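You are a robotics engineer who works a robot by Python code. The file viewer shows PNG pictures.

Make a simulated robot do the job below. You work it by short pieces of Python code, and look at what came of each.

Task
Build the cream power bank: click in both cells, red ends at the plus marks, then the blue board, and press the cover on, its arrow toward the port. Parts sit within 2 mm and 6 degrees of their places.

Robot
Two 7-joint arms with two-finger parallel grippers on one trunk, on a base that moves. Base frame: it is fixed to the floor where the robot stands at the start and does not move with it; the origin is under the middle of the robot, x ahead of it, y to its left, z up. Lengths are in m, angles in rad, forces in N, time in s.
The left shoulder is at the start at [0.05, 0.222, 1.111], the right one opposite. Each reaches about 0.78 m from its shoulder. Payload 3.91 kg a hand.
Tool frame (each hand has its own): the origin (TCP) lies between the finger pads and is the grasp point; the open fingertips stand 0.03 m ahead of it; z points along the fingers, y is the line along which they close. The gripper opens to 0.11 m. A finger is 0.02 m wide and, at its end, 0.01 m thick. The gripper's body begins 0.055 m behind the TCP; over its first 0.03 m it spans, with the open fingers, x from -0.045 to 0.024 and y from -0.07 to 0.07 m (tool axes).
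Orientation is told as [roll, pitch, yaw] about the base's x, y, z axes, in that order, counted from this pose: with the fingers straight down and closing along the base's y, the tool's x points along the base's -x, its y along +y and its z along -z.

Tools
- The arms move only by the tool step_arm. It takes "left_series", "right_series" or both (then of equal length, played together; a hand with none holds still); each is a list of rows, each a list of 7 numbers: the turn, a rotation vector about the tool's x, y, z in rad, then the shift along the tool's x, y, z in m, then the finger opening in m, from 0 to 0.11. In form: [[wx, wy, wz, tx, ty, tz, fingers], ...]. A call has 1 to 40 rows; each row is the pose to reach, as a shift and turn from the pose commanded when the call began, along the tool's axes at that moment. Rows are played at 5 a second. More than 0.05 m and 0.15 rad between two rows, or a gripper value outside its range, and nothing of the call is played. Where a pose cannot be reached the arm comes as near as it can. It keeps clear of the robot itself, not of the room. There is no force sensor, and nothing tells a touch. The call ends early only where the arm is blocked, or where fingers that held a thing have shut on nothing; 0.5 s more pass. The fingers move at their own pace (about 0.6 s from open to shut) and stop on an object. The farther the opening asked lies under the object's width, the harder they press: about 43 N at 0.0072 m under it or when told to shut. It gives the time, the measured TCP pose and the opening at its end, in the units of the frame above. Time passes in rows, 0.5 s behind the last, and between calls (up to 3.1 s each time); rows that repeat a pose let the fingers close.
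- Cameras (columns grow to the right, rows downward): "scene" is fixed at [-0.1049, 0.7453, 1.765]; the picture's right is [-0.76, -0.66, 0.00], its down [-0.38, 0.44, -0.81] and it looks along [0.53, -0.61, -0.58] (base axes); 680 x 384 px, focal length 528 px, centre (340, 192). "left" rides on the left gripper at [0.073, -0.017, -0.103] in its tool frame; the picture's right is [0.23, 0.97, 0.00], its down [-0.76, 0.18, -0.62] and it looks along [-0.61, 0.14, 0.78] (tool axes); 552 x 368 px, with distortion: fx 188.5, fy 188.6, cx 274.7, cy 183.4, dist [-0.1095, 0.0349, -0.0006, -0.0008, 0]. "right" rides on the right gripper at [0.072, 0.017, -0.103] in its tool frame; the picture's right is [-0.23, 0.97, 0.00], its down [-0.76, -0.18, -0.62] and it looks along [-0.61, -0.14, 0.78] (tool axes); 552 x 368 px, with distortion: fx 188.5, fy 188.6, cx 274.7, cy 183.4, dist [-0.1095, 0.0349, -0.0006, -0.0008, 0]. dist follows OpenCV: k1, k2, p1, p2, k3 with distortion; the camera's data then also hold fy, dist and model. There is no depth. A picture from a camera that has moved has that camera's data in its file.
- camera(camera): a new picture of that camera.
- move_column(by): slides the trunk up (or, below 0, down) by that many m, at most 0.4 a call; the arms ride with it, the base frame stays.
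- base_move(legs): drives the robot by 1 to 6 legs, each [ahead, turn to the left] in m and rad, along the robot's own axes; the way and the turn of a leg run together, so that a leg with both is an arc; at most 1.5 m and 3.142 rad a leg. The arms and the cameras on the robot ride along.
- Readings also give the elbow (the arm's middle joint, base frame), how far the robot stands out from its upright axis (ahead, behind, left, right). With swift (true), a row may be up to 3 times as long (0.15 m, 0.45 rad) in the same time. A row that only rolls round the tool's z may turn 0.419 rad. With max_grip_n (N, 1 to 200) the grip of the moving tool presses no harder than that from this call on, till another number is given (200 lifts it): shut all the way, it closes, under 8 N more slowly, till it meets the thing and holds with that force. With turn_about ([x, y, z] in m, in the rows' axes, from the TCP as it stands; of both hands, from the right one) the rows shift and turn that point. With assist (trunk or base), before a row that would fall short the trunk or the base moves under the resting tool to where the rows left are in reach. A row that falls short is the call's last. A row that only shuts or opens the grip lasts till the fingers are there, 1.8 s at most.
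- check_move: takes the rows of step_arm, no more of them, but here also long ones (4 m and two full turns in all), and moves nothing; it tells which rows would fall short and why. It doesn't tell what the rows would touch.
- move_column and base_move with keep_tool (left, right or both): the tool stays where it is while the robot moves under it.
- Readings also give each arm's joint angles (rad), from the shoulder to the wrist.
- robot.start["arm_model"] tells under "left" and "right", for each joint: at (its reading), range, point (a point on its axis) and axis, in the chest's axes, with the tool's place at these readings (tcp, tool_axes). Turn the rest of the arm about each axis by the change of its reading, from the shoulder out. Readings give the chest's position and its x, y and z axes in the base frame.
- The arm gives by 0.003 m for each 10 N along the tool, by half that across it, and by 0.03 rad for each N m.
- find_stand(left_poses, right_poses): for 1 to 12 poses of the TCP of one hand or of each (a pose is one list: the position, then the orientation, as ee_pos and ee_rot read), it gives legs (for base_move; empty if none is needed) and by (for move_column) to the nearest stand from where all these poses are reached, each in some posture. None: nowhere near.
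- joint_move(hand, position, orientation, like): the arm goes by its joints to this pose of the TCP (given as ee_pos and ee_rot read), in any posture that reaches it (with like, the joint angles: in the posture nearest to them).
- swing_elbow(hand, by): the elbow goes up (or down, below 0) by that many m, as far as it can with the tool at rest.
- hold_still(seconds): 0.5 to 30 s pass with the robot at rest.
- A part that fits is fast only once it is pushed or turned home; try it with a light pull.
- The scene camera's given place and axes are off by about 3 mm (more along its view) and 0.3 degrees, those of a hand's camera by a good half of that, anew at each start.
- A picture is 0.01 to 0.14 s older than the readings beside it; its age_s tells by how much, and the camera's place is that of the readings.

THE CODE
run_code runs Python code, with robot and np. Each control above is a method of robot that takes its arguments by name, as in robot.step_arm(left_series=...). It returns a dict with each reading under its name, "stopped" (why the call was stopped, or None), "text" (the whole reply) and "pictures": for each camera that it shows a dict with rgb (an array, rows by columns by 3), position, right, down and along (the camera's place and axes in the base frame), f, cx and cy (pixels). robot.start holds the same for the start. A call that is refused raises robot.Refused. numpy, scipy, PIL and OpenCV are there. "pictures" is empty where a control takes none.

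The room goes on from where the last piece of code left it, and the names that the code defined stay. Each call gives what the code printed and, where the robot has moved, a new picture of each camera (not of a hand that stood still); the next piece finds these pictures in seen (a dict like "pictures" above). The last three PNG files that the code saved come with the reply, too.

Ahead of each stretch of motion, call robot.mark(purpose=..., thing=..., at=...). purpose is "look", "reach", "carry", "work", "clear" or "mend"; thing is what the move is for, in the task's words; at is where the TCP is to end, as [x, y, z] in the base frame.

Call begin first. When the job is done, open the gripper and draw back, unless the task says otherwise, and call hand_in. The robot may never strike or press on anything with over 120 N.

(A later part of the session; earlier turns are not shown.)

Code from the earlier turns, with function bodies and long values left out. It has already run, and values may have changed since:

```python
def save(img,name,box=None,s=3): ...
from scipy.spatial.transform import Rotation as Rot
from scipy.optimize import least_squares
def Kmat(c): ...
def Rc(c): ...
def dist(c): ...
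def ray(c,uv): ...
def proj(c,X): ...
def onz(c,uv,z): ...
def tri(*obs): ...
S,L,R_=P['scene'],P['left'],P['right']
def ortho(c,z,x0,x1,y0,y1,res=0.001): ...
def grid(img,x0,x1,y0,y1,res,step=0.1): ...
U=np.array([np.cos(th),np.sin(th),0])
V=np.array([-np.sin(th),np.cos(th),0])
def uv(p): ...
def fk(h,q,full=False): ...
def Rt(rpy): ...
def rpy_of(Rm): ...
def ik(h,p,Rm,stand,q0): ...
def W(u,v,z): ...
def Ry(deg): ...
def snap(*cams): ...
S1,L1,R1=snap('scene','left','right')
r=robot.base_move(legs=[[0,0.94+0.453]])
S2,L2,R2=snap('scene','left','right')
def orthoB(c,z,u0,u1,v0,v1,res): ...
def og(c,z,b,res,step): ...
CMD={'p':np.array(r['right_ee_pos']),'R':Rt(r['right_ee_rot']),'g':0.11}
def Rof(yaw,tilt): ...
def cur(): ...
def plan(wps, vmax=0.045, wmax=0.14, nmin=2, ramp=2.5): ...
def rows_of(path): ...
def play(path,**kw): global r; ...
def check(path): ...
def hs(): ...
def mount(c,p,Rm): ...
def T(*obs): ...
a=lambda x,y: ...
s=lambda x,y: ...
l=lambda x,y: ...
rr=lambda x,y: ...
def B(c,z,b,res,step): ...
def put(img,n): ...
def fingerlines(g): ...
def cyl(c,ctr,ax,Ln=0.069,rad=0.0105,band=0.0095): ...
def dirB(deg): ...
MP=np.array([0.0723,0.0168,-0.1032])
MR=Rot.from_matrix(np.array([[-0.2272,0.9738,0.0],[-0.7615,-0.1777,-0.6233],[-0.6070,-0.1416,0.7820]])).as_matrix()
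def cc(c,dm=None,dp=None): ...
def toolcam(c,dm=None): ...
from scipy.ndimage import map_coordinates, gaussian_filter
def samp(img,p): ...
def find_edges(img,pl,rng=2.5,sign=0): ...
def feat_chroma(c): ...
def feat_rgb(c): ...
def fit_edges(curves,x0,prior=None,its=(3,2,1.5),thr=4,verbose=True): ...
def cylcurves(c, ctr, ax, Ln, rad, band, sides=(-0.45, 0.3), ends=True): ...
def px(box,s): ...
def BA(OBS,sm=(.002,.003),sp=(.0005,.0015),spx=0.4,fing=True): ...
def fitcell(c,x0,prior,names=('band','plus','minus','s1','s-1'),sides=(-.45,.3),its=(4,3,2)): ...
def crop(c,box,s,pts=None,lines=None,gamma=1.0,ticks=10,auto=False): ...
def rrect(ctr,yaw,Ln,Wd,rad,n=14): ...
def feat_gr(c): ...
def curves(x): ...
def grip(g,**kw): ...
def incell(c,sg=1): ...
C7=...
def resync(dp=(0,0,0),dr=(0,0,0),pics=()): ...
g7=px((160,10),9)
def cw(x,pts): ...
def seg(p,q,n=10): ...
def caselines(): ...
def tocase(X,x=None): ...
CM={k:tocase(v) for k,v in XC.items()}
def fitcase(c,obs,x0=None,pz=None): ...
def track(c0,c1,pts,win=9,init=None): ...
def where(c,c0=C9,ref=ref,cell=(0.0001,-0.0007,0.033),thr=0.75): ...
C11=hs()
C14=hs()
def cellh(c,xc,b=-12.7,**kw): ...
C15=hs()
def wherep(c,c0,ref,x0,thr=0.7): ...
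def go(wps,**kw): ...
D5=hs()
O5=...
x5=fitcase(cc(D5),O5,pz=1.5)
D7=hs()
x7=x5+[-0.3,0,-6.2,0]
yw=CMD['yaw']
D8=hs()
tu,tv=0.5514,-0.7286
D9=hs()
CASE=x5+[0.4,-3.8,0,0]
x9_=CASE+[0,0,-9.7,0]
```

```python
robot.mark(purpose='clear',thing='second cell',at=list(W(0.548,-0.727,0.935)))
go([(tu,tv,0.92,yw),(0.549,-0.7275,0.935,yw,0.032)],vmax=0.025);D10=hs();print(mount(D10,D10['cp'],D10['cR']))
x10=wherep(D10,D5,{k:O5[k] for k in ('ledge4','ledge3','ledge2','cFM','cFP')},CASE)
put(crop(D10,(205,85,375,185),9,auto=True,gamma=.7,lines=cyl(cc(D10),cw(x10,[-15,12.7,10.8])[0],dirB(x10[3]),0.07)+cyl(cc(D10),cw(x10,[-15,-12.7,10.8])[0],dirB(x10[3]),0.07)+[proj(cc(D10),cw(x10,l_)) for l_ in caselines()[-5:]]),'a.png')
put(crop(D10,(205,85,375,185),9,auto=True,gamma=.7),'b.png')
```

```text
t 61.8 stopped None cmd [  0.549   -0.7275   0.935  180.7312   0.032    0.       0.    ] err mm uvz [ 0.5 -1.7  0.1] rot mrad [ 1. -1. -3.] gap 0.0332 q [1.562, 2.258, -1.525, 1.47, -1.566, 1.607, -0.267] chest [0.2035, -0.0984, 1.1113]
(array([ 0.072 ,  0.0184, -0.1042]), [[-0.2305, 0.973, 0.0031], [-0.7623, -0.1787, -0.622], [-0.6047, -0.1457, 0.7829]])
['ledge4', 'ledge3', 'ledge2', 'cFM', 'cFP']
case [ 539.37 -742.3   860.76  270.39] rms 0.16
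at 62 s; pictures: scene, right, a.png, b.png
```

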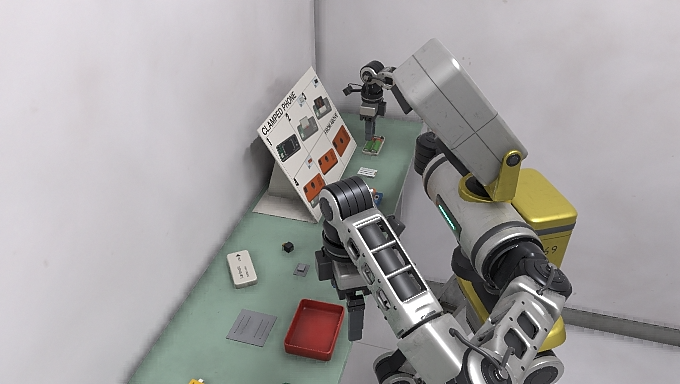

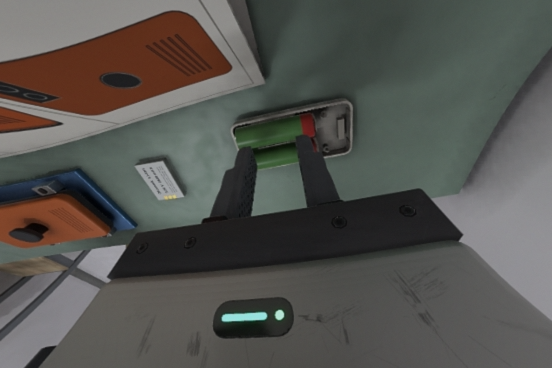

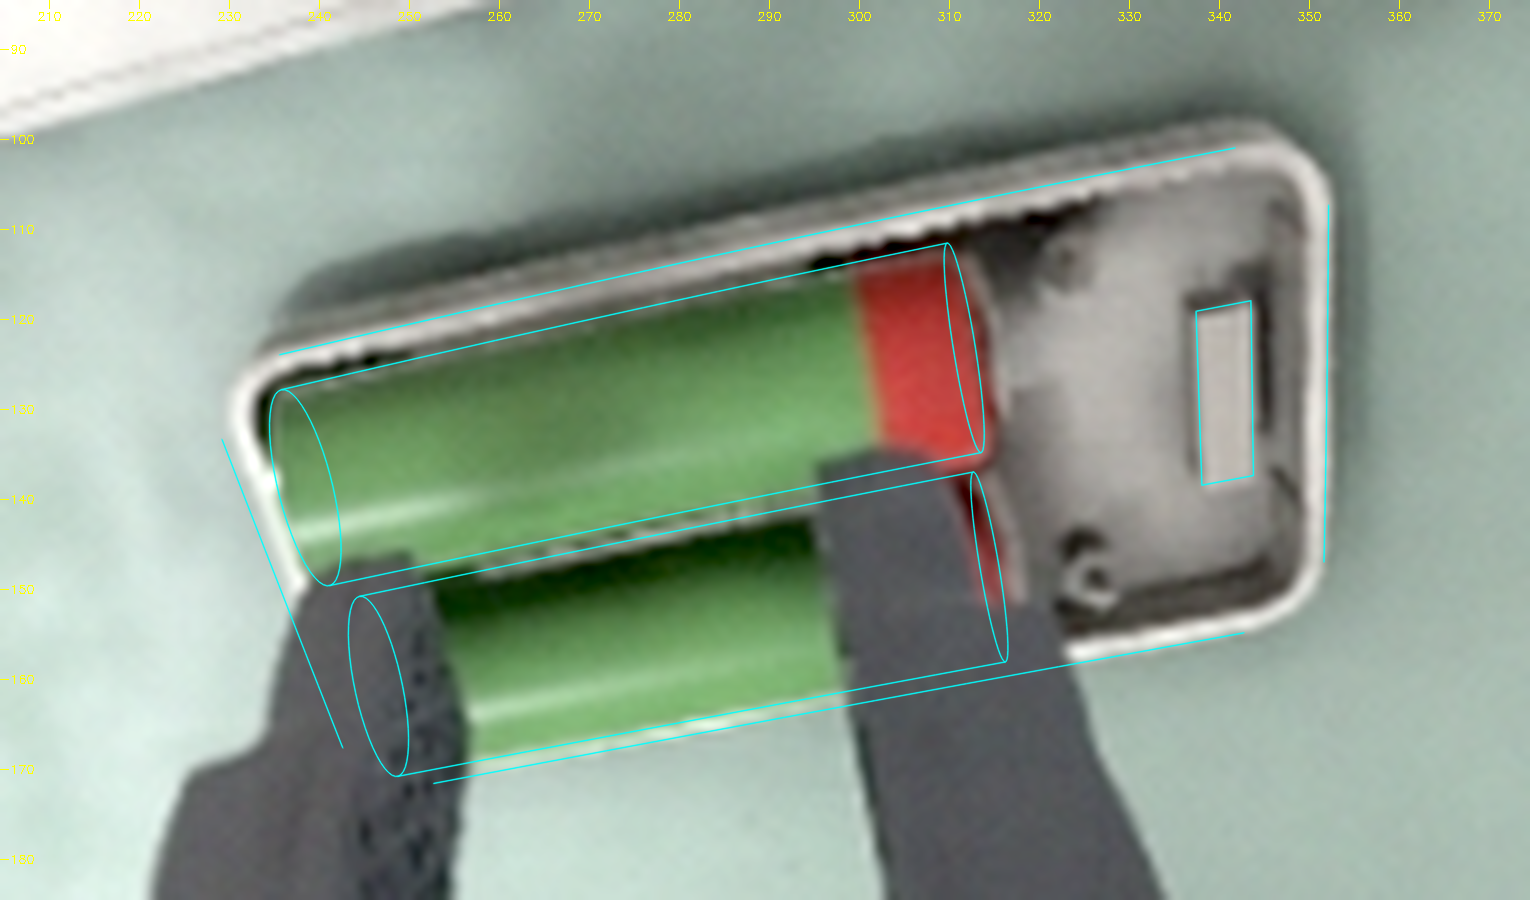

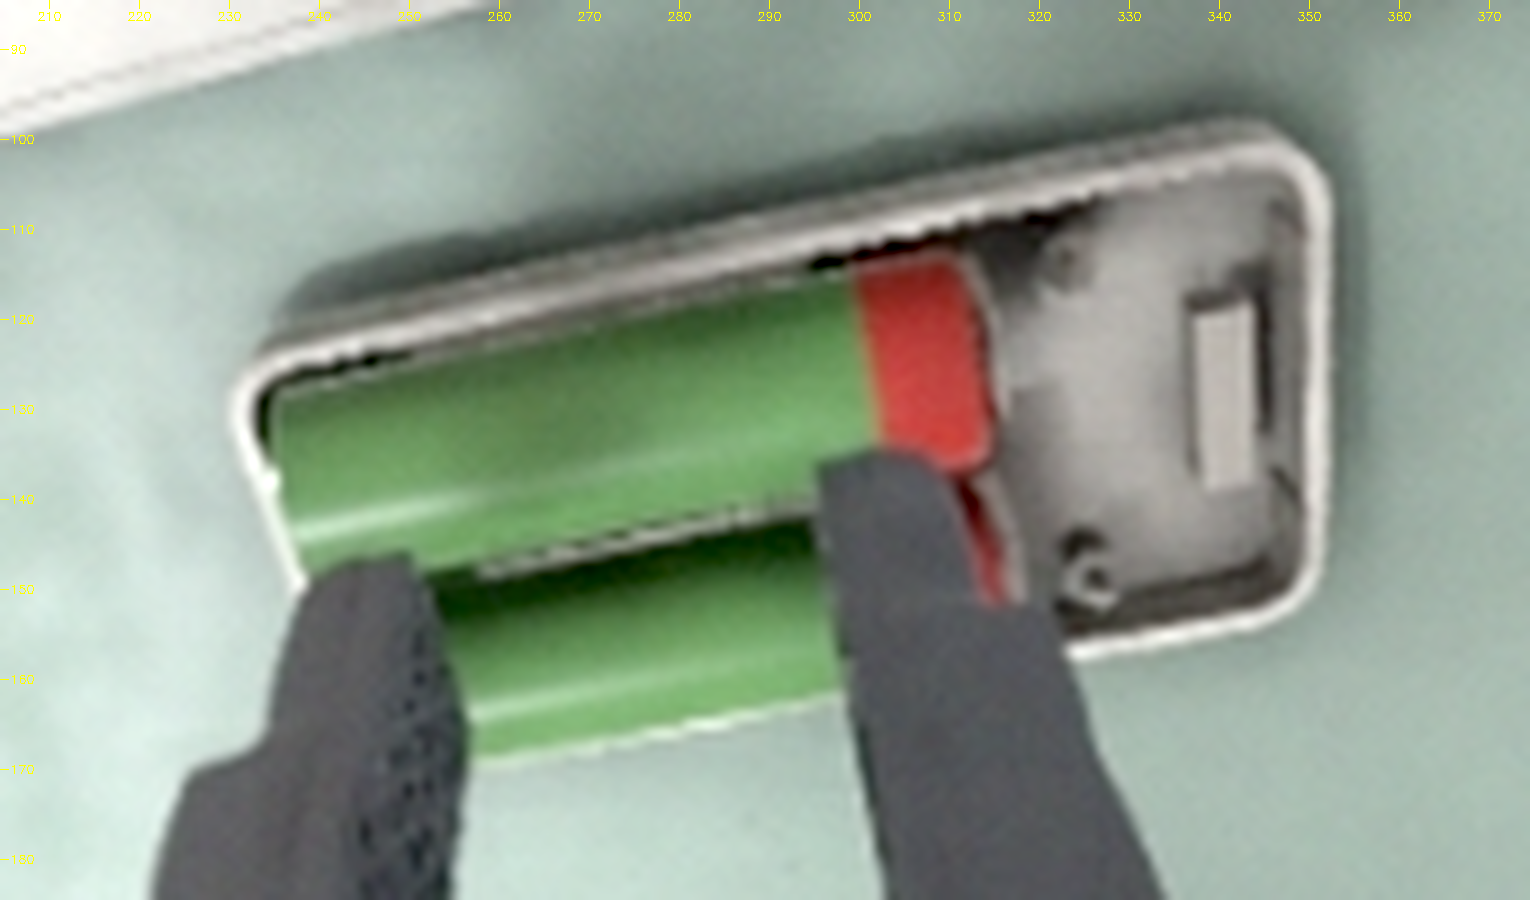

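```python
def cm(c):
    # camera with the mean of the two measured rotations, at the commanded TCP
    Rcam=Rot.from_matrix(Rc(c).T@MR);Rm=Rot.concatenate([Rcam,Rot.from_matrix(c['mR'])]).mean().as_matrix()
    d=dict(c);d['cR']=Rm;return cc(d)
def mtcp(c):
    Rm=Rc(c).T@MR;p=c['position']-Rm@MP;return uvm(p),uvm(c['mp'])
def uvm(p): return np.round([p@U*1e3,p@V*1e3,p[2]*1e3],1)
for c in (C14,D9,C11,D7): print(mtcp(c))
def ridge(img,pl,rng):
    t=np.gradient(pl,axis=0);t/=np.linalg.norm(t,axis=1,keepdims=True);n=np.c_[-t[:,1],t[:,0]];s=np.arange(-rng,rng+.01,0.05);Q=pl[:,None]+s[None,:,None]*n[:,None]
    sp=lambda Q:sum(map_coordinates(img,[(Q+o*t[:,None])[...,1],(Q+o*t[:,None])[...,0]],order=3) for o in(-.7,0,.7))/3
    return Q,n,s,sp
def rimfit(c,x0,use,show=False):
    img=c['rgb'][...,0].astype(float)+c['rgb'][...,2]
    Ls={'F':seg([-46,25.3,10.3],[46,25.3,10.3],30),'N':seg([26,-26.3,10.3],[46,-26.3,10.3],10),'P':seg([55.7,-18,10.3],[55.7,18,10.3],16),'M':seg([-55.7,use[1],10.3],[-55.7,19,10.3],10)}
    x=np.array(x0,float)
    for rng in (3,2,1.5):
        E={}
        for k in use[0]:
            Q,n,s,sp=ridge(img,proj(c,cw(x,Ls[k])),rng)
            g=np.abs(sp(Q+.6*n[:,None])-sp(Q-.6*n[:,None])) if k=='F' else sp(Q)+.7*(sp(Q+.7*n[:,None])+sp(Q-.7*n[:,None]))
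            E[k]=(Q[np.arange(len(Q)),g.argmax(1)],n)
        sol=least_squares(lambda x:np.concatenate([((proj(c,cw(x,Ls[k]))-E[k][0])*E[k][1]).sum(1) for k in E]),x,loss='soft_l1',f_scale=.3);x=sol.x
    print('rim',x.round(2),'rms',np.sqrt(np.mean(sol.fun**2)).round(2),'tip',tocase(c['cp']+c['cR']@np.array([0,0,0.03]),x).round(2));return x
xa=rimfit(cm(C7),[538.6,-739.6,860,270.6],('FNPM',-18))
xa=rimfit(cm(C11),[538.5,-740.1,850,270.7],('FPM',8))
xb=rimfit(cm(C14),[539,-740.0,850.7,270.7],('FNPM',8))
xd=rimfit(cm(D9),[539.5,-743.0,849,270.5],('FNPM',8))
xe=rimfit(cm(D10),x10,('FNPM',8));xf=rimfit(cm(C15),[538.8,-740.5,859.5,270.5],('FNPM',8))
cellh(cm(C14),xb);cellh(cm(C15),xf);cellh(cm(D9),xd,12.7,sides=(-.18,.2));cellh(cm(D10),xe,12.7,sides=(-.28,.24));cellh(cm(D10),xe,-12.7,sides=(-.3,.22))
```

```text
(array([ 527.9, -726.4,  912.7]), array([ 527.2, -726.3,  912.7]))
(array([ 551.8, -730.1,  912.7]), array([ 552.4, -727.9,  914.6]))
(array([ 524.9, -726. ,  906.9]), array([ 524.2, -726.1,  908.8]))
(array([ 551.5, -726.1,  907.7]), array([ 552.6, -724.6,  907.6]))
rim [ 538.73 -739.83  860.55  270.42] rms 0.15 tip [-14.25 -48.71  40.45]
rim [ 538.24 -740.62  850.25  270.67] rms 0.17 tip [-15.11 -13.    17.25]
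rim [ 538.29 -740.65  850.12  270.68] rms 0.17 tip [-15.23 -11.81  23.38]
rim [ 538.63 -743.64  849.81  270.3 ] rms 0.17 tip [-14.92  13.23  22.69]
rim [ 539.29 -742.73  860.12  270.16] rms 0.14 tip [-15.26   9.8   44.88]
rim [ 539.02 -741.28  858.96  270.65] rms 0.46 tip [-19.58 -16.78  46.04]
rms 0.45
[ 525.41 -727.43  861.69  270.89    0.  ] [0.02 0.39 0.6  1.1  0.  ]
height 11.567232725590088
rms 0.32
[ 526.15 -724.61  870.99  270.69    0.  ] [0.02 0.26 0.52 0.73 0.  ]
height 12.024550209696372
rms 0.49
[ 551.26 -730.82  862.09  269.9     0.  ] [0.02 0.48 0.4  1.35 0.  ]
height 12.281030495245773
rms 0.29
[ 551.95 -726.24  872.67  270.27    0.  ] [0.02 0.27 0.45 0.94 0.  ]
height 12.545055747318202
rms 0.69
[ 526.55 -723.05  870.17  269.99   -0.  ] [   0.02 8882.86   16.81    2.75    0.  ]
height 10.054160333937261
at 62 s; pictures: none, as the robot has not moved
```

```python
CASE=np.array([539.3,-742.9,859.8,270.2])
robot.mark(purpose='reach',thing='blue board',at=list(W(0.4646,-0.119,0.893)))
go([(0.54,-0.6,0.97,212),(0.525,-0.35,0.977,280),(0.485,-0.18,0.95,332),(0.4646,-0.119,0.915,349.3)]);B1=hs();print(mount(B1,B1['cp'],B1['cR']),r['right_elbow'])
put(crop(B1,(220,90,330,175),13,gamma=.7),'a.png')
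put(np.hstack([og(c,0.8597,(0.425,0.495,-0.155,-0.085),0.0001,0.01) for c in (cc(R2),cc(B1))]),'b.png')
```

```text
t 66.9 stopped None cmd [  0.4646  -0.119    0.915  349.3      0.032    0.       0.    ] err mm uvz [-1.1 -1.3  1. ] rot mrad [-5.5  3.1 -3.1] gap 0.0332 q [1.454, 0.714, -1.468, 2.313, -1.613, 1.651, -0.831] chest [0.2033, -0.0983, 1.1109]
(array([ 0.0729,  0.0158, -0.1048]), [[-0.2289, 0.9735, 0.0055], [-0.7638, -0.176, -0.6209], [-0.6034, -0.1462, 0.7838]]) [0.6993, -0.0964, 1.0853]
at 67 s; pictures: scene, right, a.png, b.png
```

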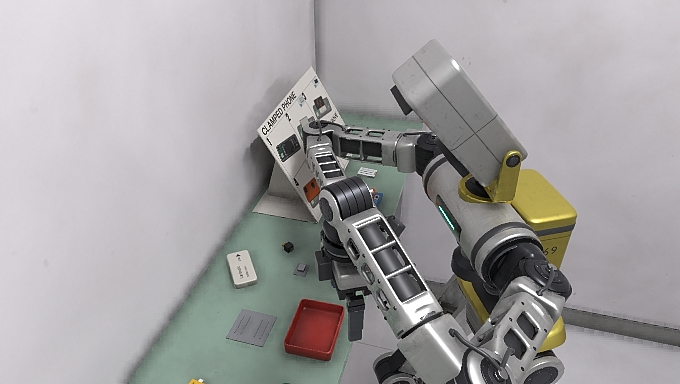

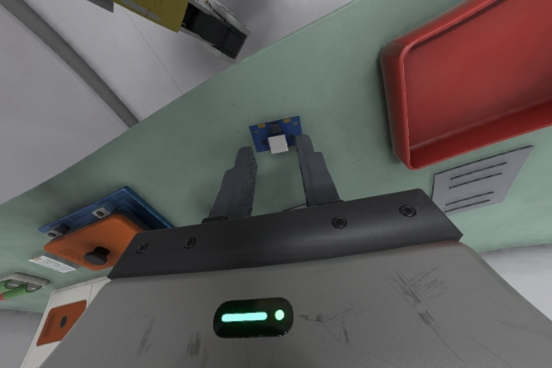

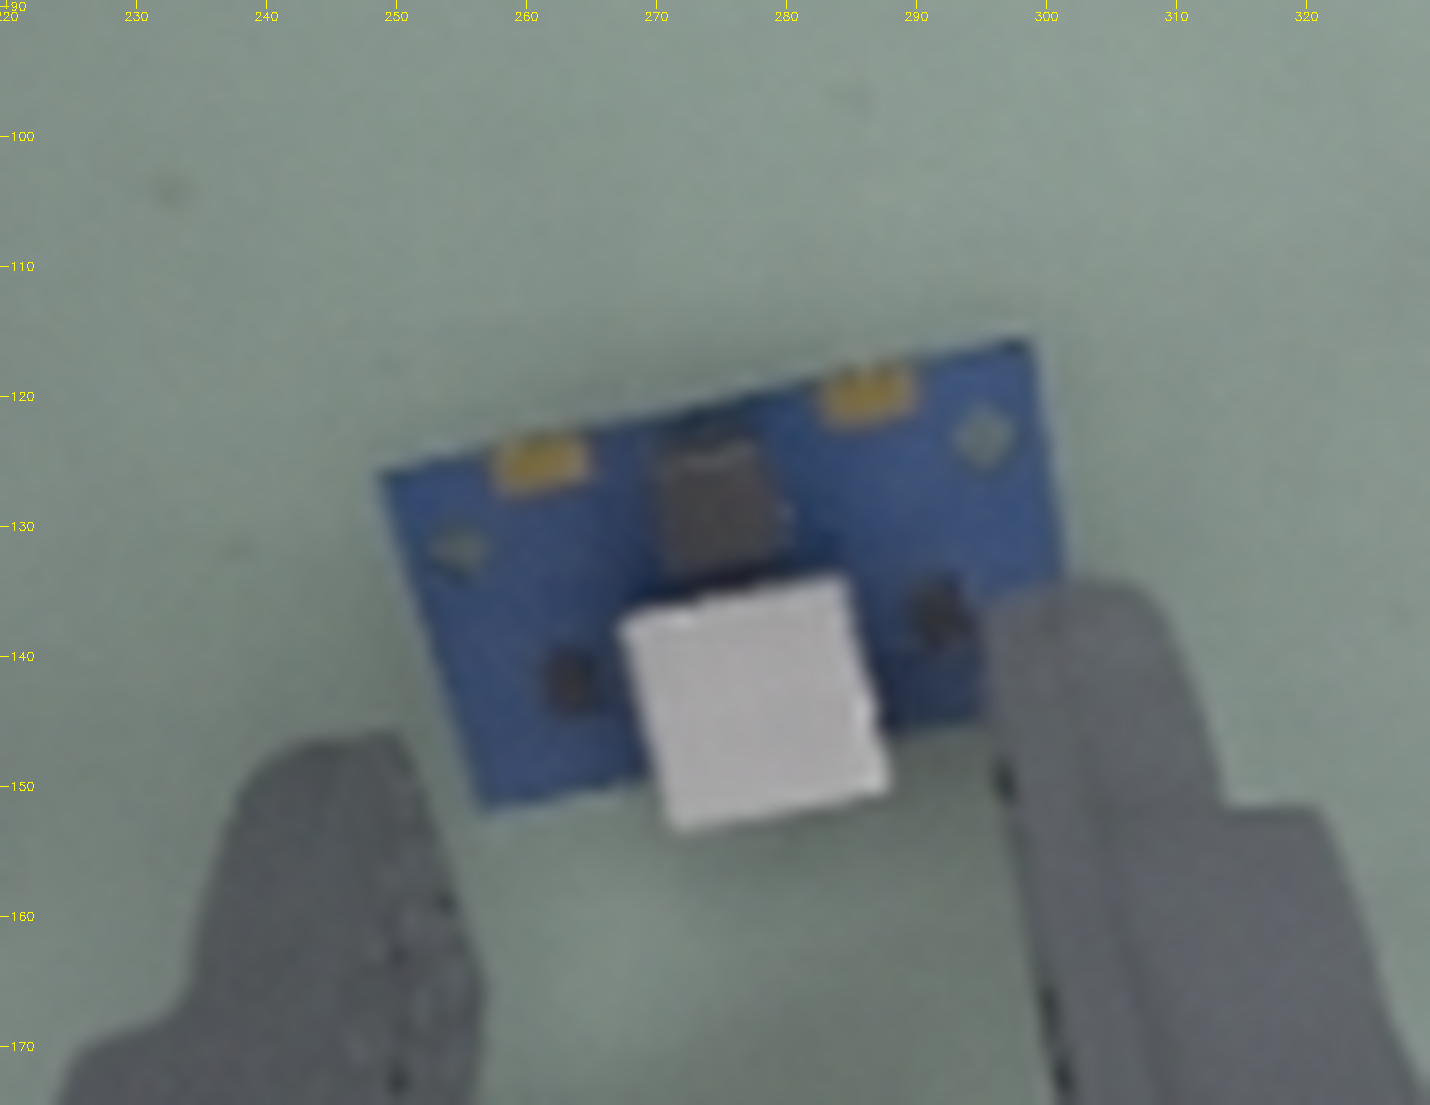

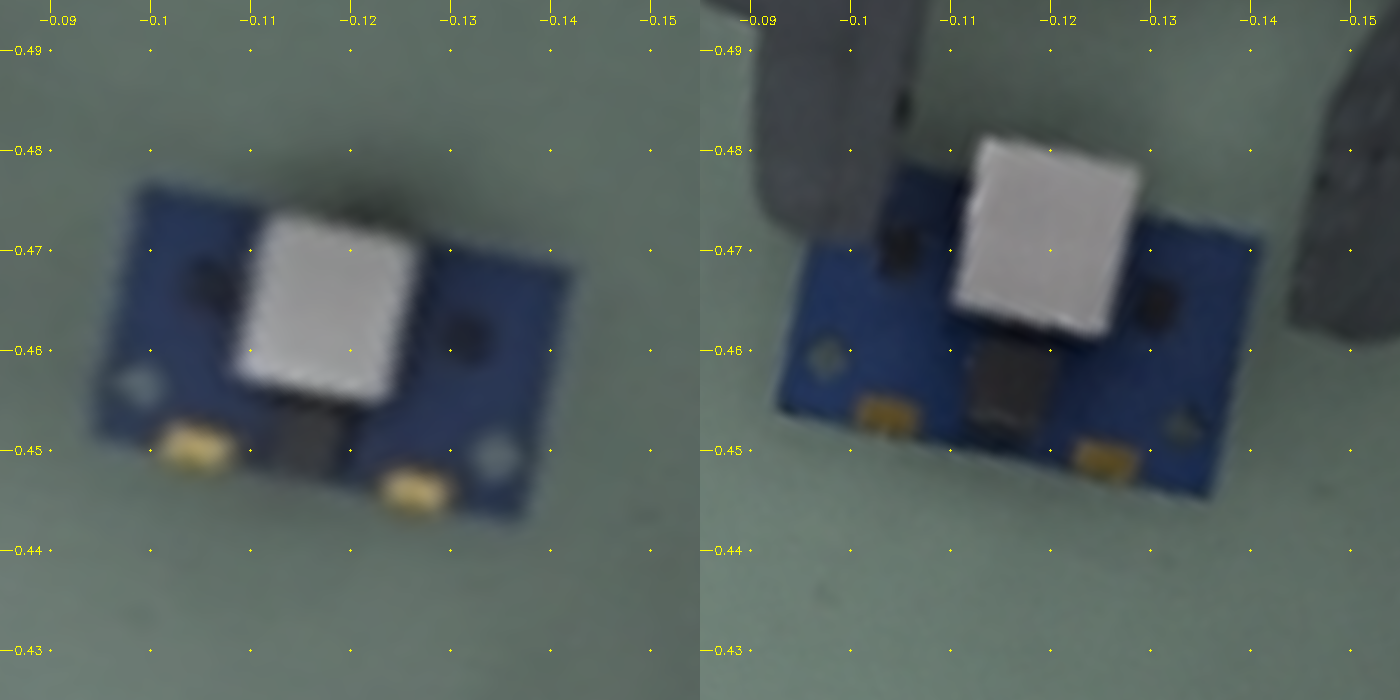

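```python
def feat_blue(c):
    x=c['rgb'].astype(float);return gaussian_filter((x[...,0]+x[...,1])[...,None]/2,(.4,.4,0))
gb=px((220,90),13)
OB={k:gb(*v) for k,v in dict(hN=(458,549),hF=(984,437),gN=(540,463),gF=(867,395),cN=(568,683),cF=(938,611),bN=(377,473),bF=(1031,340),fN=(481,816),p1=(620,620),p2=(843,575),p3=(890,793),p4=(672,832)).items()}
c=cm(B1);PB={k:onz(c,p,0.859+(0.0076 if k[0]=='p' else 0)) for k,p in OB.items()}
hc=(PB['hN']+PB['hF'])/2;d=(PB['hF']-PB['hN'])+(PB['bF']-PB['bN'])+(PB['gF']-PB['gN']);yb=np.degrees(np.arctan2(d@V,d@U))-90
XB=np.r_[uvm(hc),yb+360];BM={k:tocase(p,XB) for k,p in PB.items()};print(XB);print({k:v.round(1).tolist() for k,v in BM.items()})
def fitboard(c,obs,x0,pz=None):
    f=lambda x:np.r_[(proj(c,cw(x,[BM[k] for k in obs]))-np.array(list(obs.values()))).ravel(),[] if pz is None else [(x[2]-x0[2])/pz]]
    s_=least_squares(f,x0);print('board',s_.x.round(2),'rms',np.sqrt(np.mean(s_.fun**2)).round(2));return s_.x
# pegs
xa=rimfit(cm(C7),[538.6,-739.6,860,270.6],('FNPM',-18))
for n,p,h in (('pegF',(1426,257),12.1),('pegN',(1463,733),12.1),('bossF',(1415,246),6.3),('bossN',(1453,725),6.3)): print(n,tocase(onz(cm(C7),g7(*p),(xa[2]+h)*1e-3),xa).round(1))
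print(uvm(cw(XB,[11.9,0,0])[0]))
```

```text
[ 455.7        -115.9         859.          348.41530499]
{'hN': [0.1, -18.3, 0.0], 'hF': [-0.2, 18.3, 0.0], 'gN': [-4.6, -11.2, 0.0], 'gF': [-4.6, 11.2, 0.0], 'cN': [11.6, -13.4, 0.0], 'cF': [11.6, 13.2, 0.0], 'bN': [-6.3, -22.1, 0.0], 'bF': [-6.0, 22.3, 0.0], 'fN': [20.6, -22.3, 0.0], 'p1': [4.3, -7.5, 7.6], 'p2': [4.3, 7.6, 7.6], 'p3': [20.9, 7.8, 7.6], 'p4': [20.8, -7.7, 7.6]}
rim [ 538.73 -739.83  860.55  270.42] rms 0.15 tip [-14.25 -48.71  40.45]
pegF [31.8 18.2 12.1]
pegN [ 31.3 -18.4  12.1]
bossF [32.1 18.9  6.3]
bossN [ 31.5 -19.    6.3]
[ 467.4 -118.3  859. ]
at 67 s; pictures: none, as the robot has not moved
```

```python
go([(0.4664,-0.1180,0.902,348.7,0.026),(0.4664,-0.1180,0.8925,348.7,0.024)],vmax=0.012);B2=hs();print(mtcp(B2))
def boardin(c,c0,ref,x0,thr=0.75,pz=None):
    init=proj(c,cw(x0,[BM[k] for k in ref]));p,s_=track(c0,c,list(ref.values()),win=7,init=init);o={k:q for k,q,t,i in zip(ref,p,s_,init) if t>thr and np.linalg.norm(q-i)<4};print(list(o));return fitboard(c,o,x0,pz),o
xb2,_=boardin(cm(B2),B1,{k:OB[k] for k in ('gN','gF','bN','bF','p1','p2','p3','p4')},XB)
print('tcp in board',tocase(B2['cp'],xb2).round(1))
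put(crop(B2,(220,105,330,185),13,gamma=.7),'a.png')
```

```text
t 68.2 stopped None cmd [  0.4664  -0.118    0.8925 348.7      0.024    0.       0.    ] err mm uvz [-0.5 -0.9  0.4] rot mrad [-4.7  2.   1.3] gap 0.0247 q [1.407, 0.714, -1.51, 2.299, -1.695, 1.62, -0.836] chest [0.2033, -0.0983, 1.1108]
(array([ 465.1, -118.1,  892.3]), array([ 465.9, -118.9,  892.9]))
['gN', 'gF', 'bN', 'bF', 'p1', 'p2', 'p3', 'p4']
board [ 455.87 -117.33  858.56  348.6 ] rms 0.37
tcp in board [10.5  1.4 33.9]
at 68 s; pictures: scene, right, a.png
```

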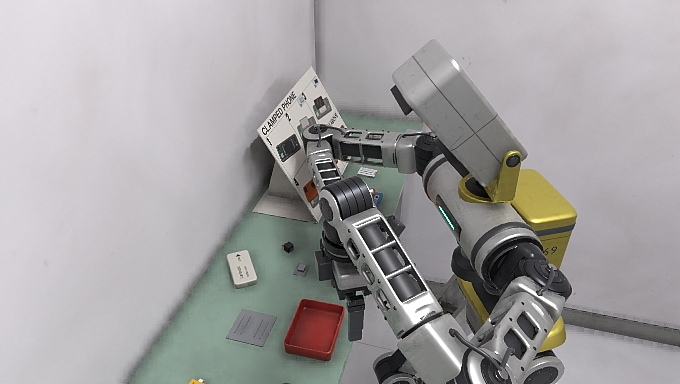

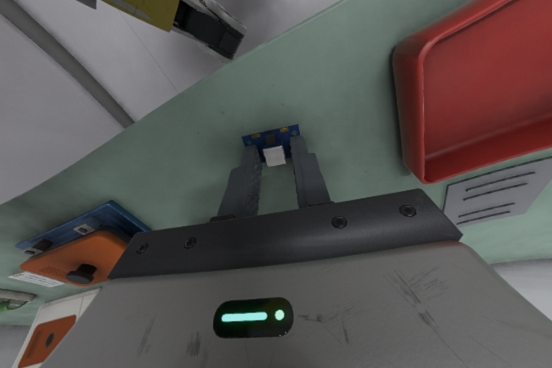

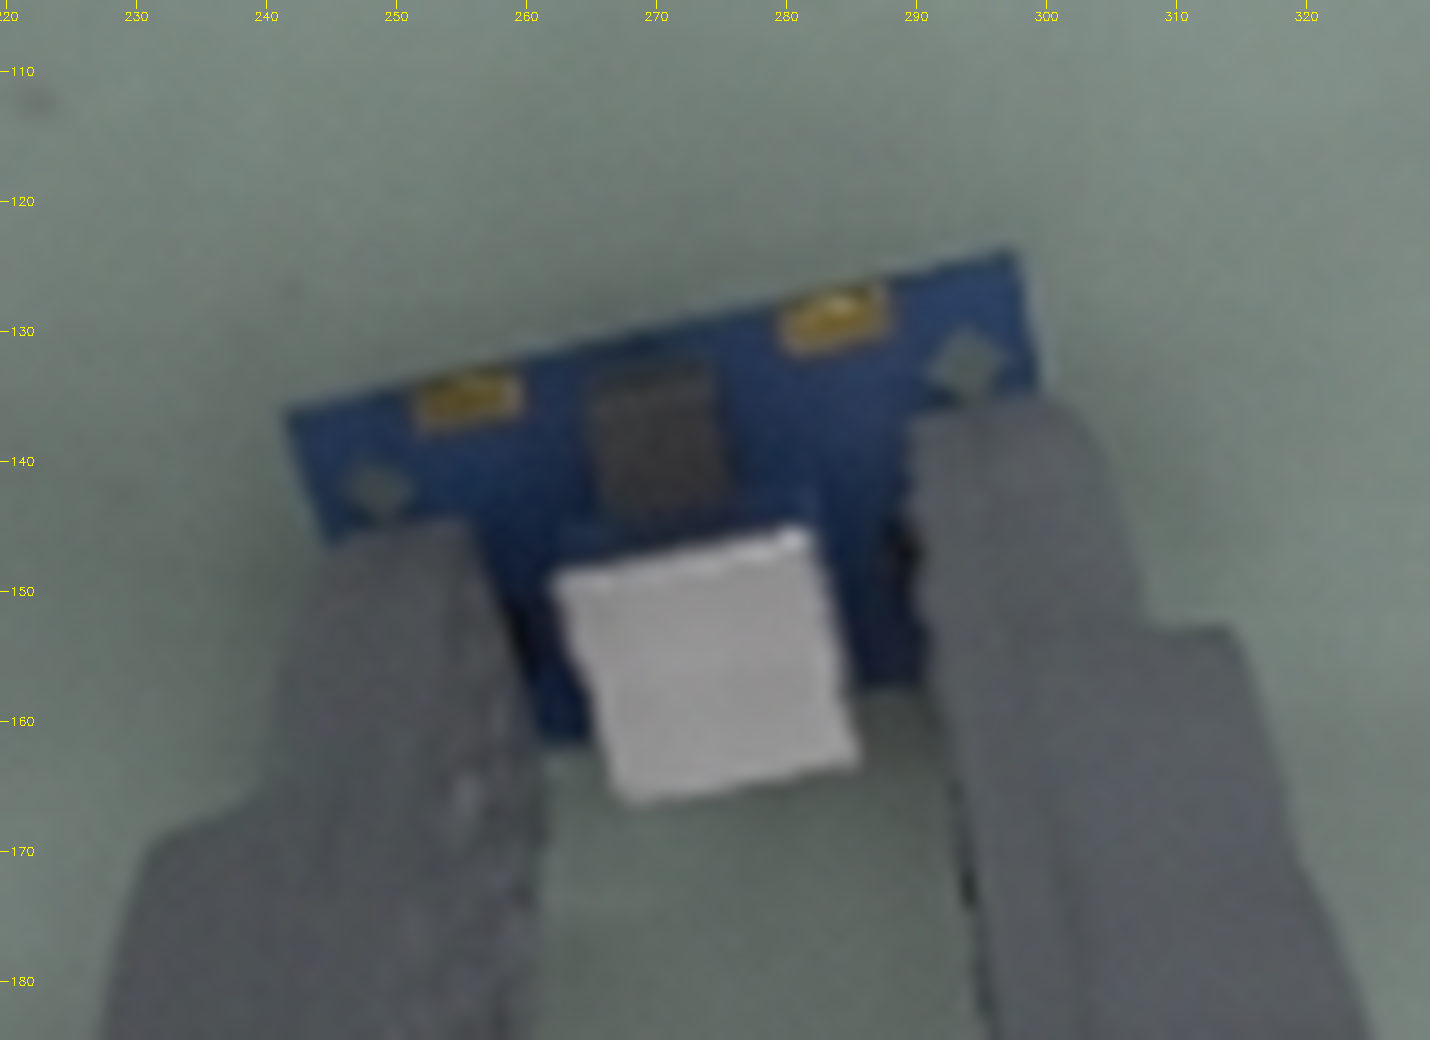

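```python
w=np.array([0.4665,-0.1190,0.8919,348.7,0.024,0,0]);w2=w.copy();w2[4]=0
play(np.array([w,w2]),max_grip_n=25);B3=hs()
gb2=px((220,105),13)
OB2={k:gb2(*v) for k,v in dict(hN=(380,489),hF=(967,364),gN=(468,402),gF=(835,318),bN=(282,412),bF=(1017,246),p1=(553,573),p2=(810,525),p3=(858,762),p4=(620,806)).items()}
def inboard(c):
    d=toolcam(c);Rm=Ry(270);d=dict(c);d['cp']=np.zeros(3);d['cR']=Rm;d=cc(d)
    return boardin(d,B2,OB2,np.array([-0.3,10.8,-33.3,270]))
xh,_=inboard(B3)
if 0.011<r['right_finger_gap']<0.017:
    robot.mark(purpose='carry',thing='blue board',at=list(W(0.5395,-0.7855,0.901)))
    go([(0.4665,-0.119,0.905),(0.472,-0.135,0.935,344)]);B4=hs();xh,_=inboard(B4)
    put(np.vstack([crop(c,(220,115,330,175),11,gamma=.7) for c in (B3,B4)]),'a.png')
```

```text
t 69.1 stopped None cmd [  0.4665  -0.119    0.8919 348.7      0.       0.       0.    ] err mm uvz [-1.  -0.5  1.5] rot mrad [-2.7  1.6  1.3] gap 0.0139 q [1.407, 0.717, -1.51, 2.302, -1.695, 1.62, -0.838] chest [0.2033, -0.0983, 1.1108]
['hN', 'hF', 'gN', 'gF', 'bN', 'bF', 'p3', 'p4']
board [ -0.55  10.89 -33.87 269.42] rms 0.79
t 70.3 stopped None cmd [  0.472  -0.135   0.935 344.      0.      0.      0.   ] err mm uvz [-1.5 -2.   1.7] rot mrad [ 1.6 -1.5 -0.6] gap 0.0139 q [1.484, 0.784, -1.417, 2.346, -1.55, 1.681, -0.771] chest [0.2034, -0.0983, 1.1108]
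['hN', 'hF', 'bN', 'bF', 'p3', 'p4']
board [ -0.59  10.87 -33.58 269.41] rms 0.96
at 70 s; pictures: scene, right, a.png
```

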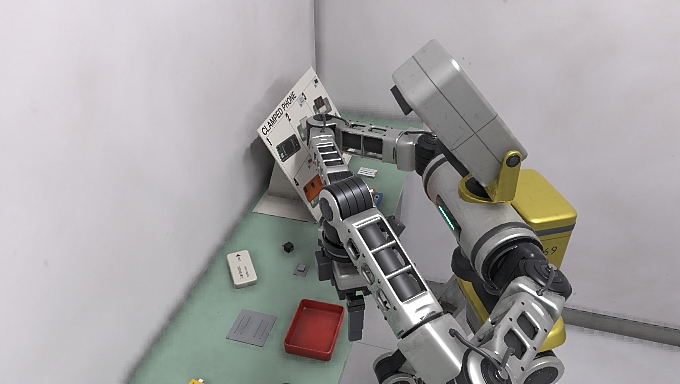

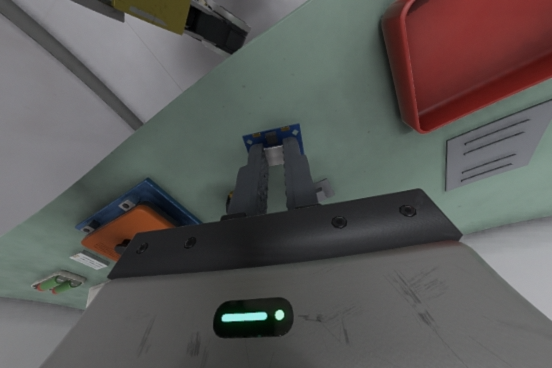

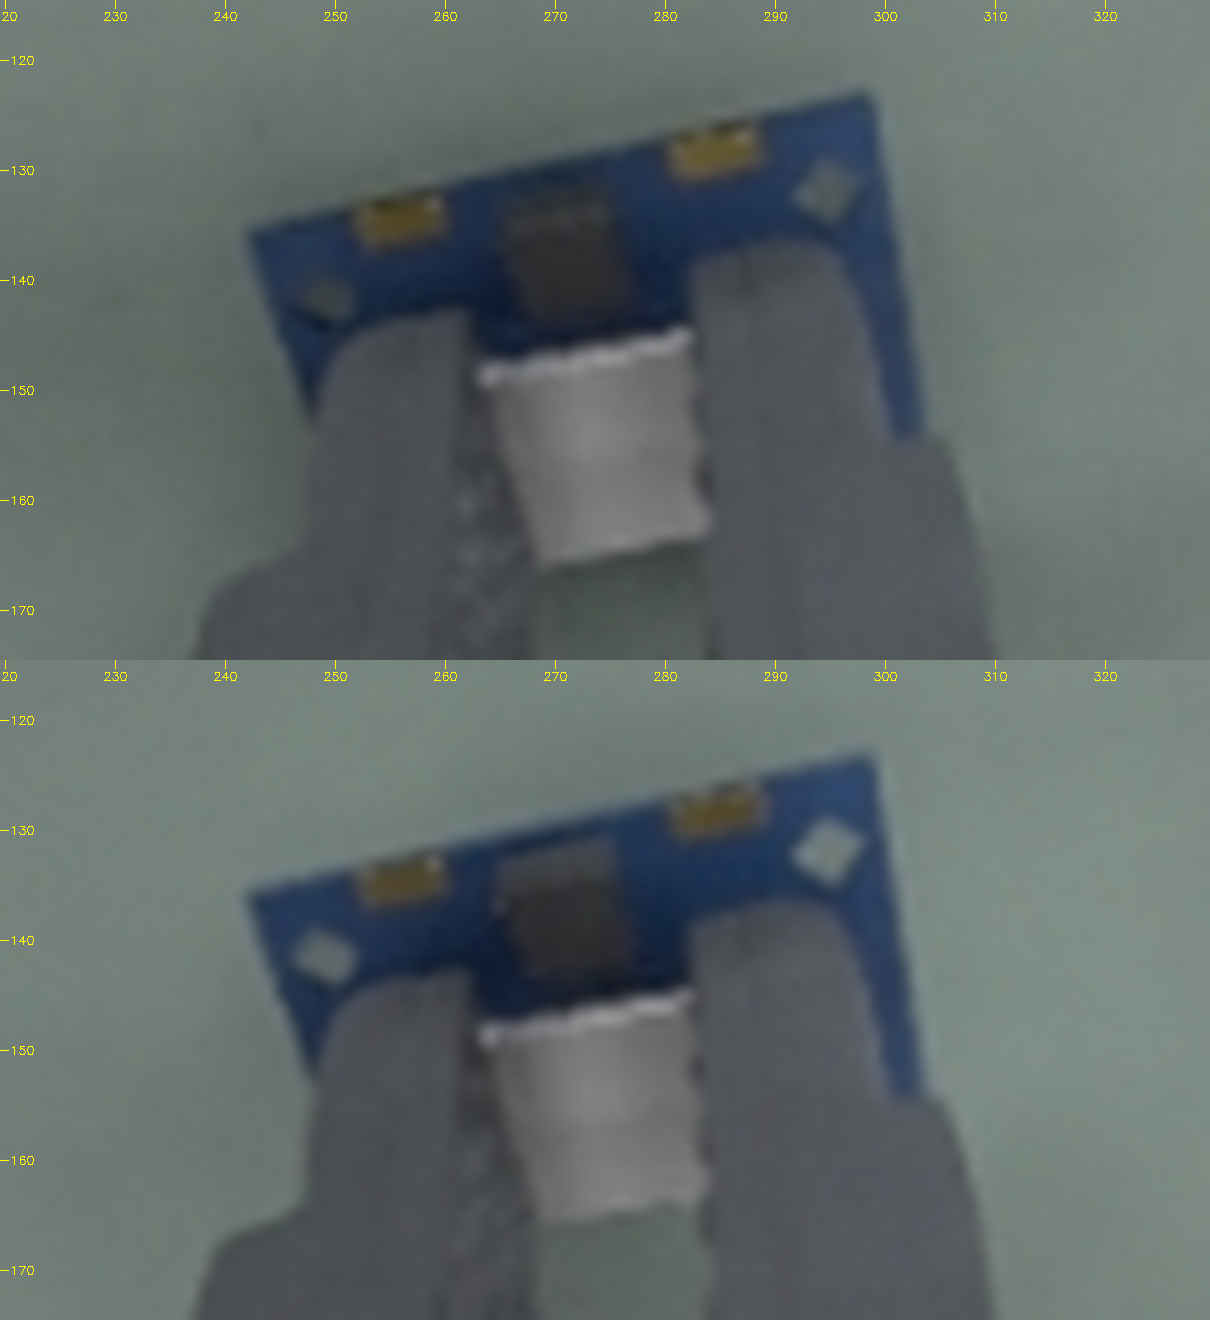

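```python
go([(0.50,-0.25,0.972,328),(0.525,-0.45,0.978,300),(0.538,-0.68,0.958,276),(0.540,-0.7855,0.935,270.5)]);B5=hs();print(mtcp(B5));xh,_=inboard(B5)
put(crop(B5,(215,5,325,175),8,gamma=.7,auto=True,lines=[proj(cm(B5),cw(CASE,l_)) for l_ in caselines()[-5:]],pts=proj(cm(B5),cw(CASE,[[31.7,18.4,12.1],[31.7,-18.4,12.1]]))),'a.png')
put(crop(B5,(225,90,320,160),15,gamma=.7,auto=True),'b.png')
```

```text
Traceback (most recent call last):
  File "code58", line 2, in <module>
    go([(0.50,-0.25,0.972,328),(0.525,-0.45,0.978,300),(0.538,-0.68,0.958,276),(0.540,-0.7855,0.935,270.5)]);B5=hs();print(mtcp(B5));xh,_=inboard(B5)
    ~~^^^^^^^^^^^^^^^^^^^^^^^^^^^^^^^^^^^^^^^^^^^^^^^^^^^^^^^^^^^^^^^^^^^^^^^^^^^^^^^^^^^^^^^^^^^^^^^^^^^^^^
  File "code45", line 4, in go
    if 'every row is in reach' not in t: raise RuntimeError(t)
                                         ^^^^^^^^^^^^^^^^^^^^^
RuntimeError: right hand would fall short: row 5 (row 5: joint 4 at its end (1 is at the shoulder); short by 0.012 m and 0.035 rad; another posture of the arm reaches the last pose; with assist the robot looks for a place from which the rows are in reach)
at 70 s; pictures: scene
```

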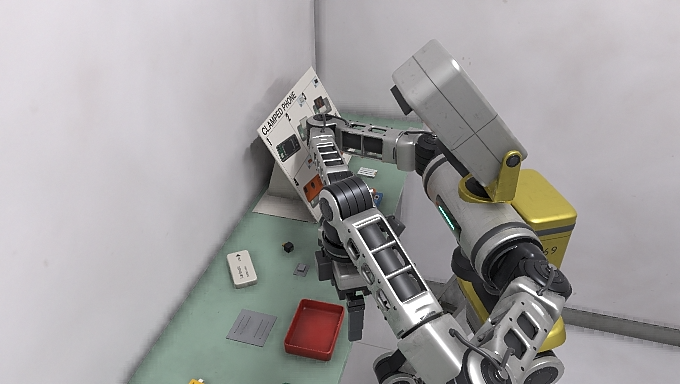

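```python
go([(0.525,-0.25,0.972,328),(0.543,-0.45,0.978,300),(0.541,-0.68,0.958,276),(0.540,-0.7855,0.935,270.5)]);B5=hs();print(mtcp(B5));xh,_=inboard(B5)
put(crop(B5,(215,5,325,175),8,gamma=.7,auto=True,lines=[proj(cm(B5),cw(CASE,l_)) for l_ in caselines()[-5:]],pts=proj(cm(B5),cw(CASE,[[31.7,18.4,12.1],[31.7,-18.4,12.1]]))),'a.png')
put(crop(B5,(225,90,320,160),15,gamma=.7,auto=True),'b.png')
```

```text
t 74.4 stopped None cmd [  0.54    -0.7855   0.935  270.5      0.       0.       0.    ] err mm uvz [-0.3 -1.4  1.8] rot mrad [0.  0.  5.2] gap 0.0139 q [1.534, 2.199, -1.527, 1.194, -1.559, 1.592, -2.058] chest [0.2039, -0.0985, 1.1136]
(array([ 539.1, -786.4,  935.5]), array([ 539.7, -786.9,  936.8]))
['hN', 'hF', 'bN']
board [ -0.23  11.45 -32.64 269.93] rms 0.03
at 74 s; pictures: scene, right, a.png, b.png
```

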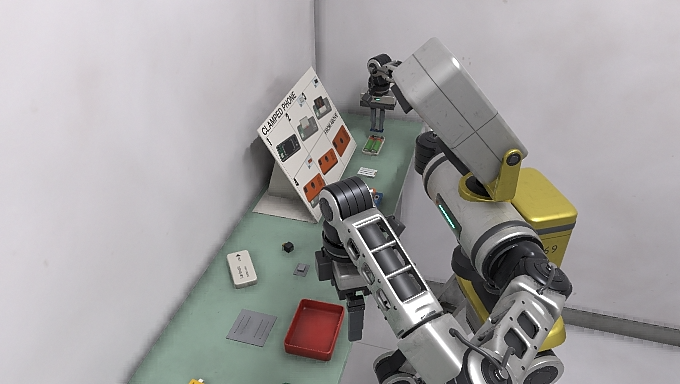

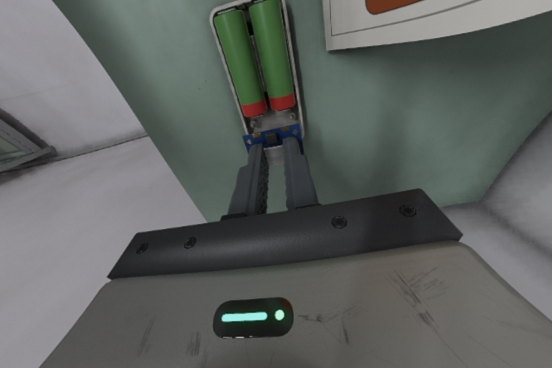

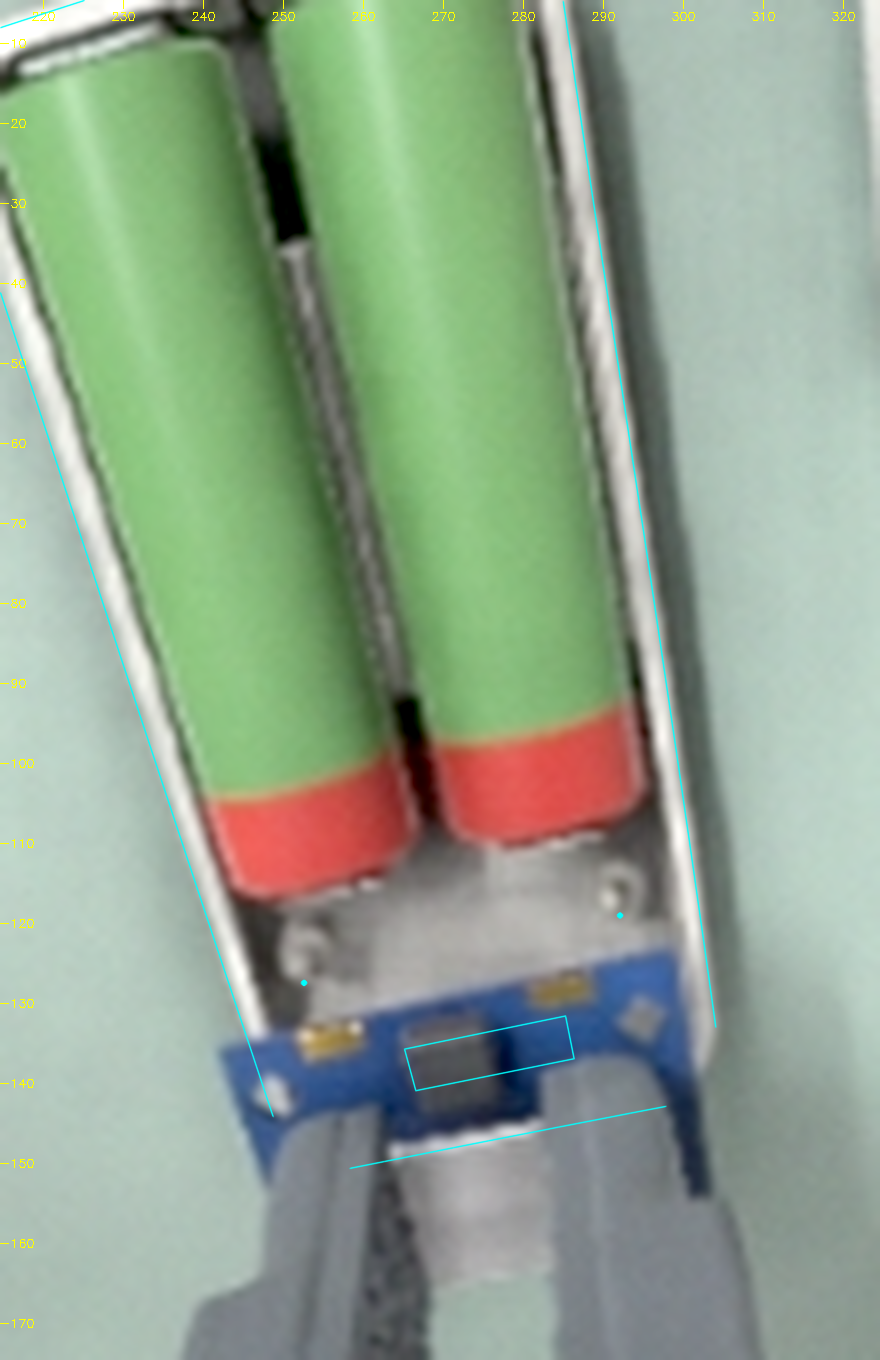

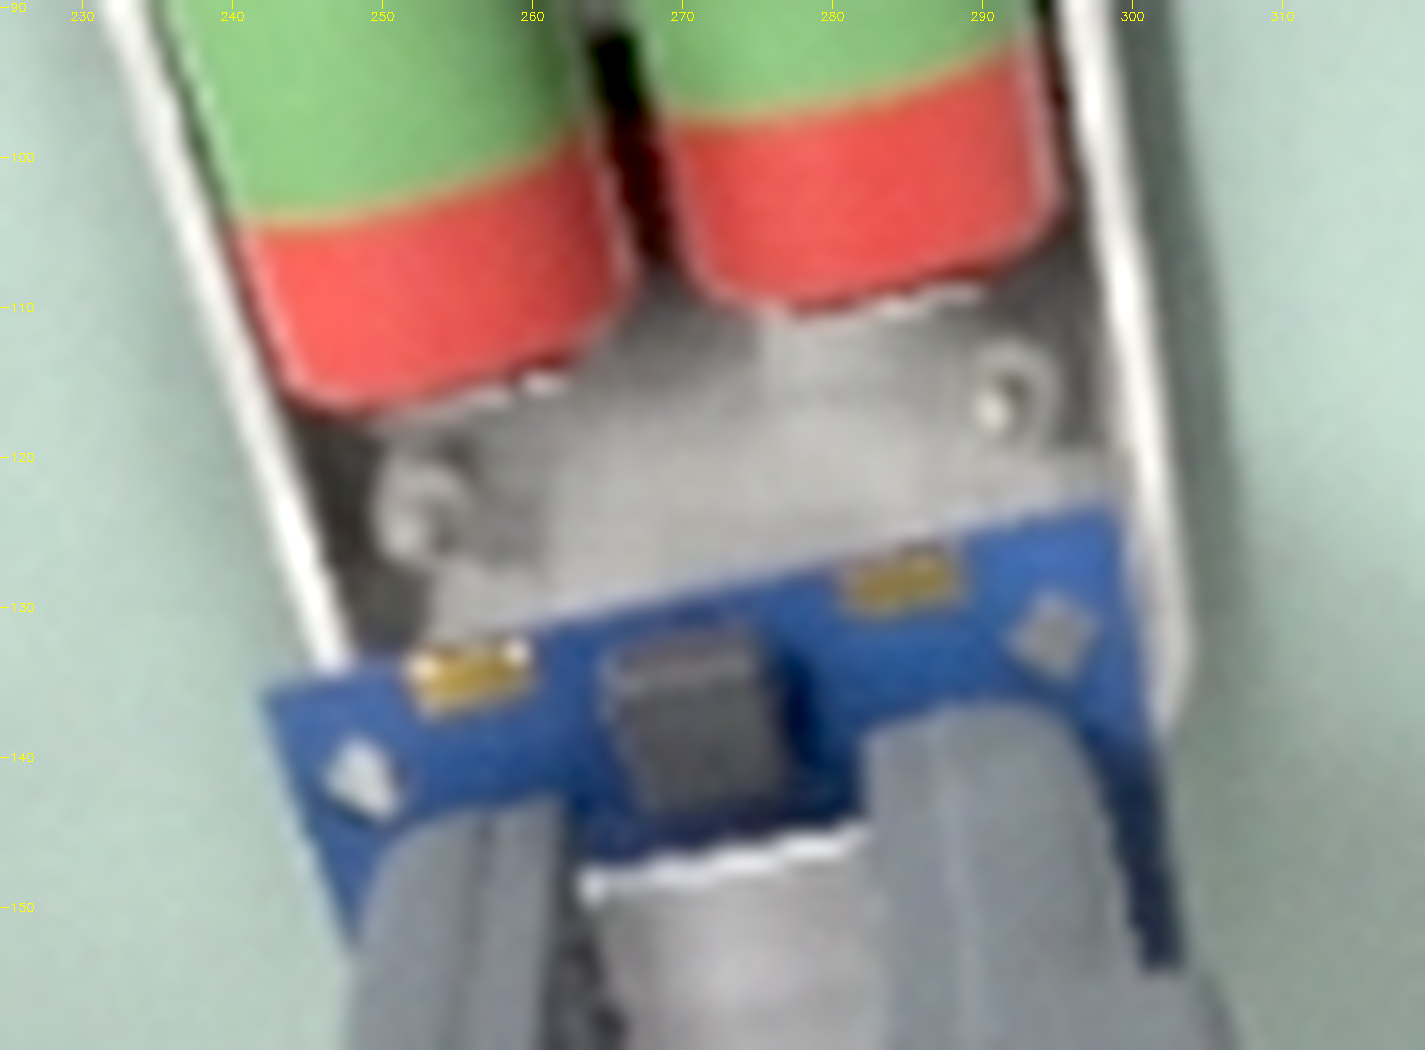

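```python
gb5=px((225,90),15)
CM.update(bossN=np.array([31.7,-18.35,6.0]),bossF=np.array([31.7,18.35,6.0]),pegN=np.array([31.7,-18.35,11.5]),pegF=np.array([31.7,18.35,11.5]))
OP={k:gb5(*v) for k,v in dict(bossN=(423,508),bossF=(1008,386),pegN=(410,535),pegF=(993,408)).items()}
def fit270(c,x0,pts=None,bands=None,free_bands=False,amin=-44,M=False,pz=None):
    img=c['rgb'][...,0].astype(float)+c['rgb'][...,2];F=feat_chroma(c)
    Ls={'F':seg([amin,26.3,10.3],[26,26.3,10.3],30),'N':seg([amin,-26.3,10.3],[26,-26.3,10.3],30)}
    if M: Ls['M']=seg([-55.7,-19,10.3],[-55.7,-12,10.3],5)
    def cur_(x):
        out={k:proj(c,cw(x,v)) for k,v in Ls.items()}
        bb=x[4:6] if free_bands else bands
        for i,b in enumerate((-12.7,12.5)): out['b%d'%i]=cylcurves(c,cw(x,[bb[i],b,11.3])[0],dirB(x[3]),.07,.0105,.0093)['band']
        return out
    x=np.r_[x0,[-15,-15]] if free_bands else np.array(x0,float)
    for rng in (3,2,1.5):
        E={}
        for k,pl in cur_(x).items():
            if k[0]=='b': e,n,w=find_edges(F,pl,rng+1);E[k]=(e,n)
            else:
                Q,n,s,sp=ridge(img,pl,min(rng,2));g=sp(Q)+.7*(sp(Q+.7*n[:,None])+sp(Q-.7*n[:,None]));E[k]=(Q[np.arange(len(Q)),g.argmax(1)],n)
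        def f(x):
            cu=cur_(x);res=[((cu[k]-E[k][0])*E[k][1]).sum(1) for k in E]
            if pts: res.append(2*(proj(c,cw(x,[CM[k] for k in pts]))-np.array(list(pts.values()))).ravel())
            if pz: res.append([(x[2]-x0[2])/pz])
            return np.concatenate(res)
        sol=least_squares(f,x,loss='soft_l1',f_scale=.4);x=sol.x
    print('fit',x.round(2),'rms',np.sqrt(np.mean(sol.fun**2)).round(2))
    if pts: print((proj(c,cw(x,[CM[k] for k in pts]))-np.array(list(pts.values()))).round(2).tolist())
    return x
x0=fitcase(cm(B5),OP);x0=fitcase(cm(B5),OP,pz=0.5)
xq=fit270(cm(B5),x0,OP,free_bands=True,M=True)
OH={k:gb5(*v) for k,v in dict(hN=(362,782),hF=(1054,637),gN=(472,677),gF=(902,585),bN=(260,692),bF=(1113,501)).items()}
d=dict(B5);d['cp']=np.zeros(3);d['cR']=Ry(270);xh=fitboard(cc(d),OH,np.array([-0.3,10.8,-33.3,270]));xh=fitboard(cc(d),OH,np.array([-0.3,10.8,-33.4,270]),pz=.3)
```

```text
case [ 539.2  -741.38  859.38  270.09] rms 0.4
case [ 539.24 -741.24  859.79  270.09] rms 0.38
fit [ 539.43 -741.99  858.34  270.01  -16.23  -16.25] rms 0.31
[[0.33, -0.06], [-0.51, -0.02], [0.64, 0.31], [0.93, 0.52]]
board [ -0.31  11.53 -32.4  269.93] rms 0.22
board [ -0.42  11.13 -33.38 269.91] rms 0.24
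at 74 s; pictures: none, as the robot has not moved
```

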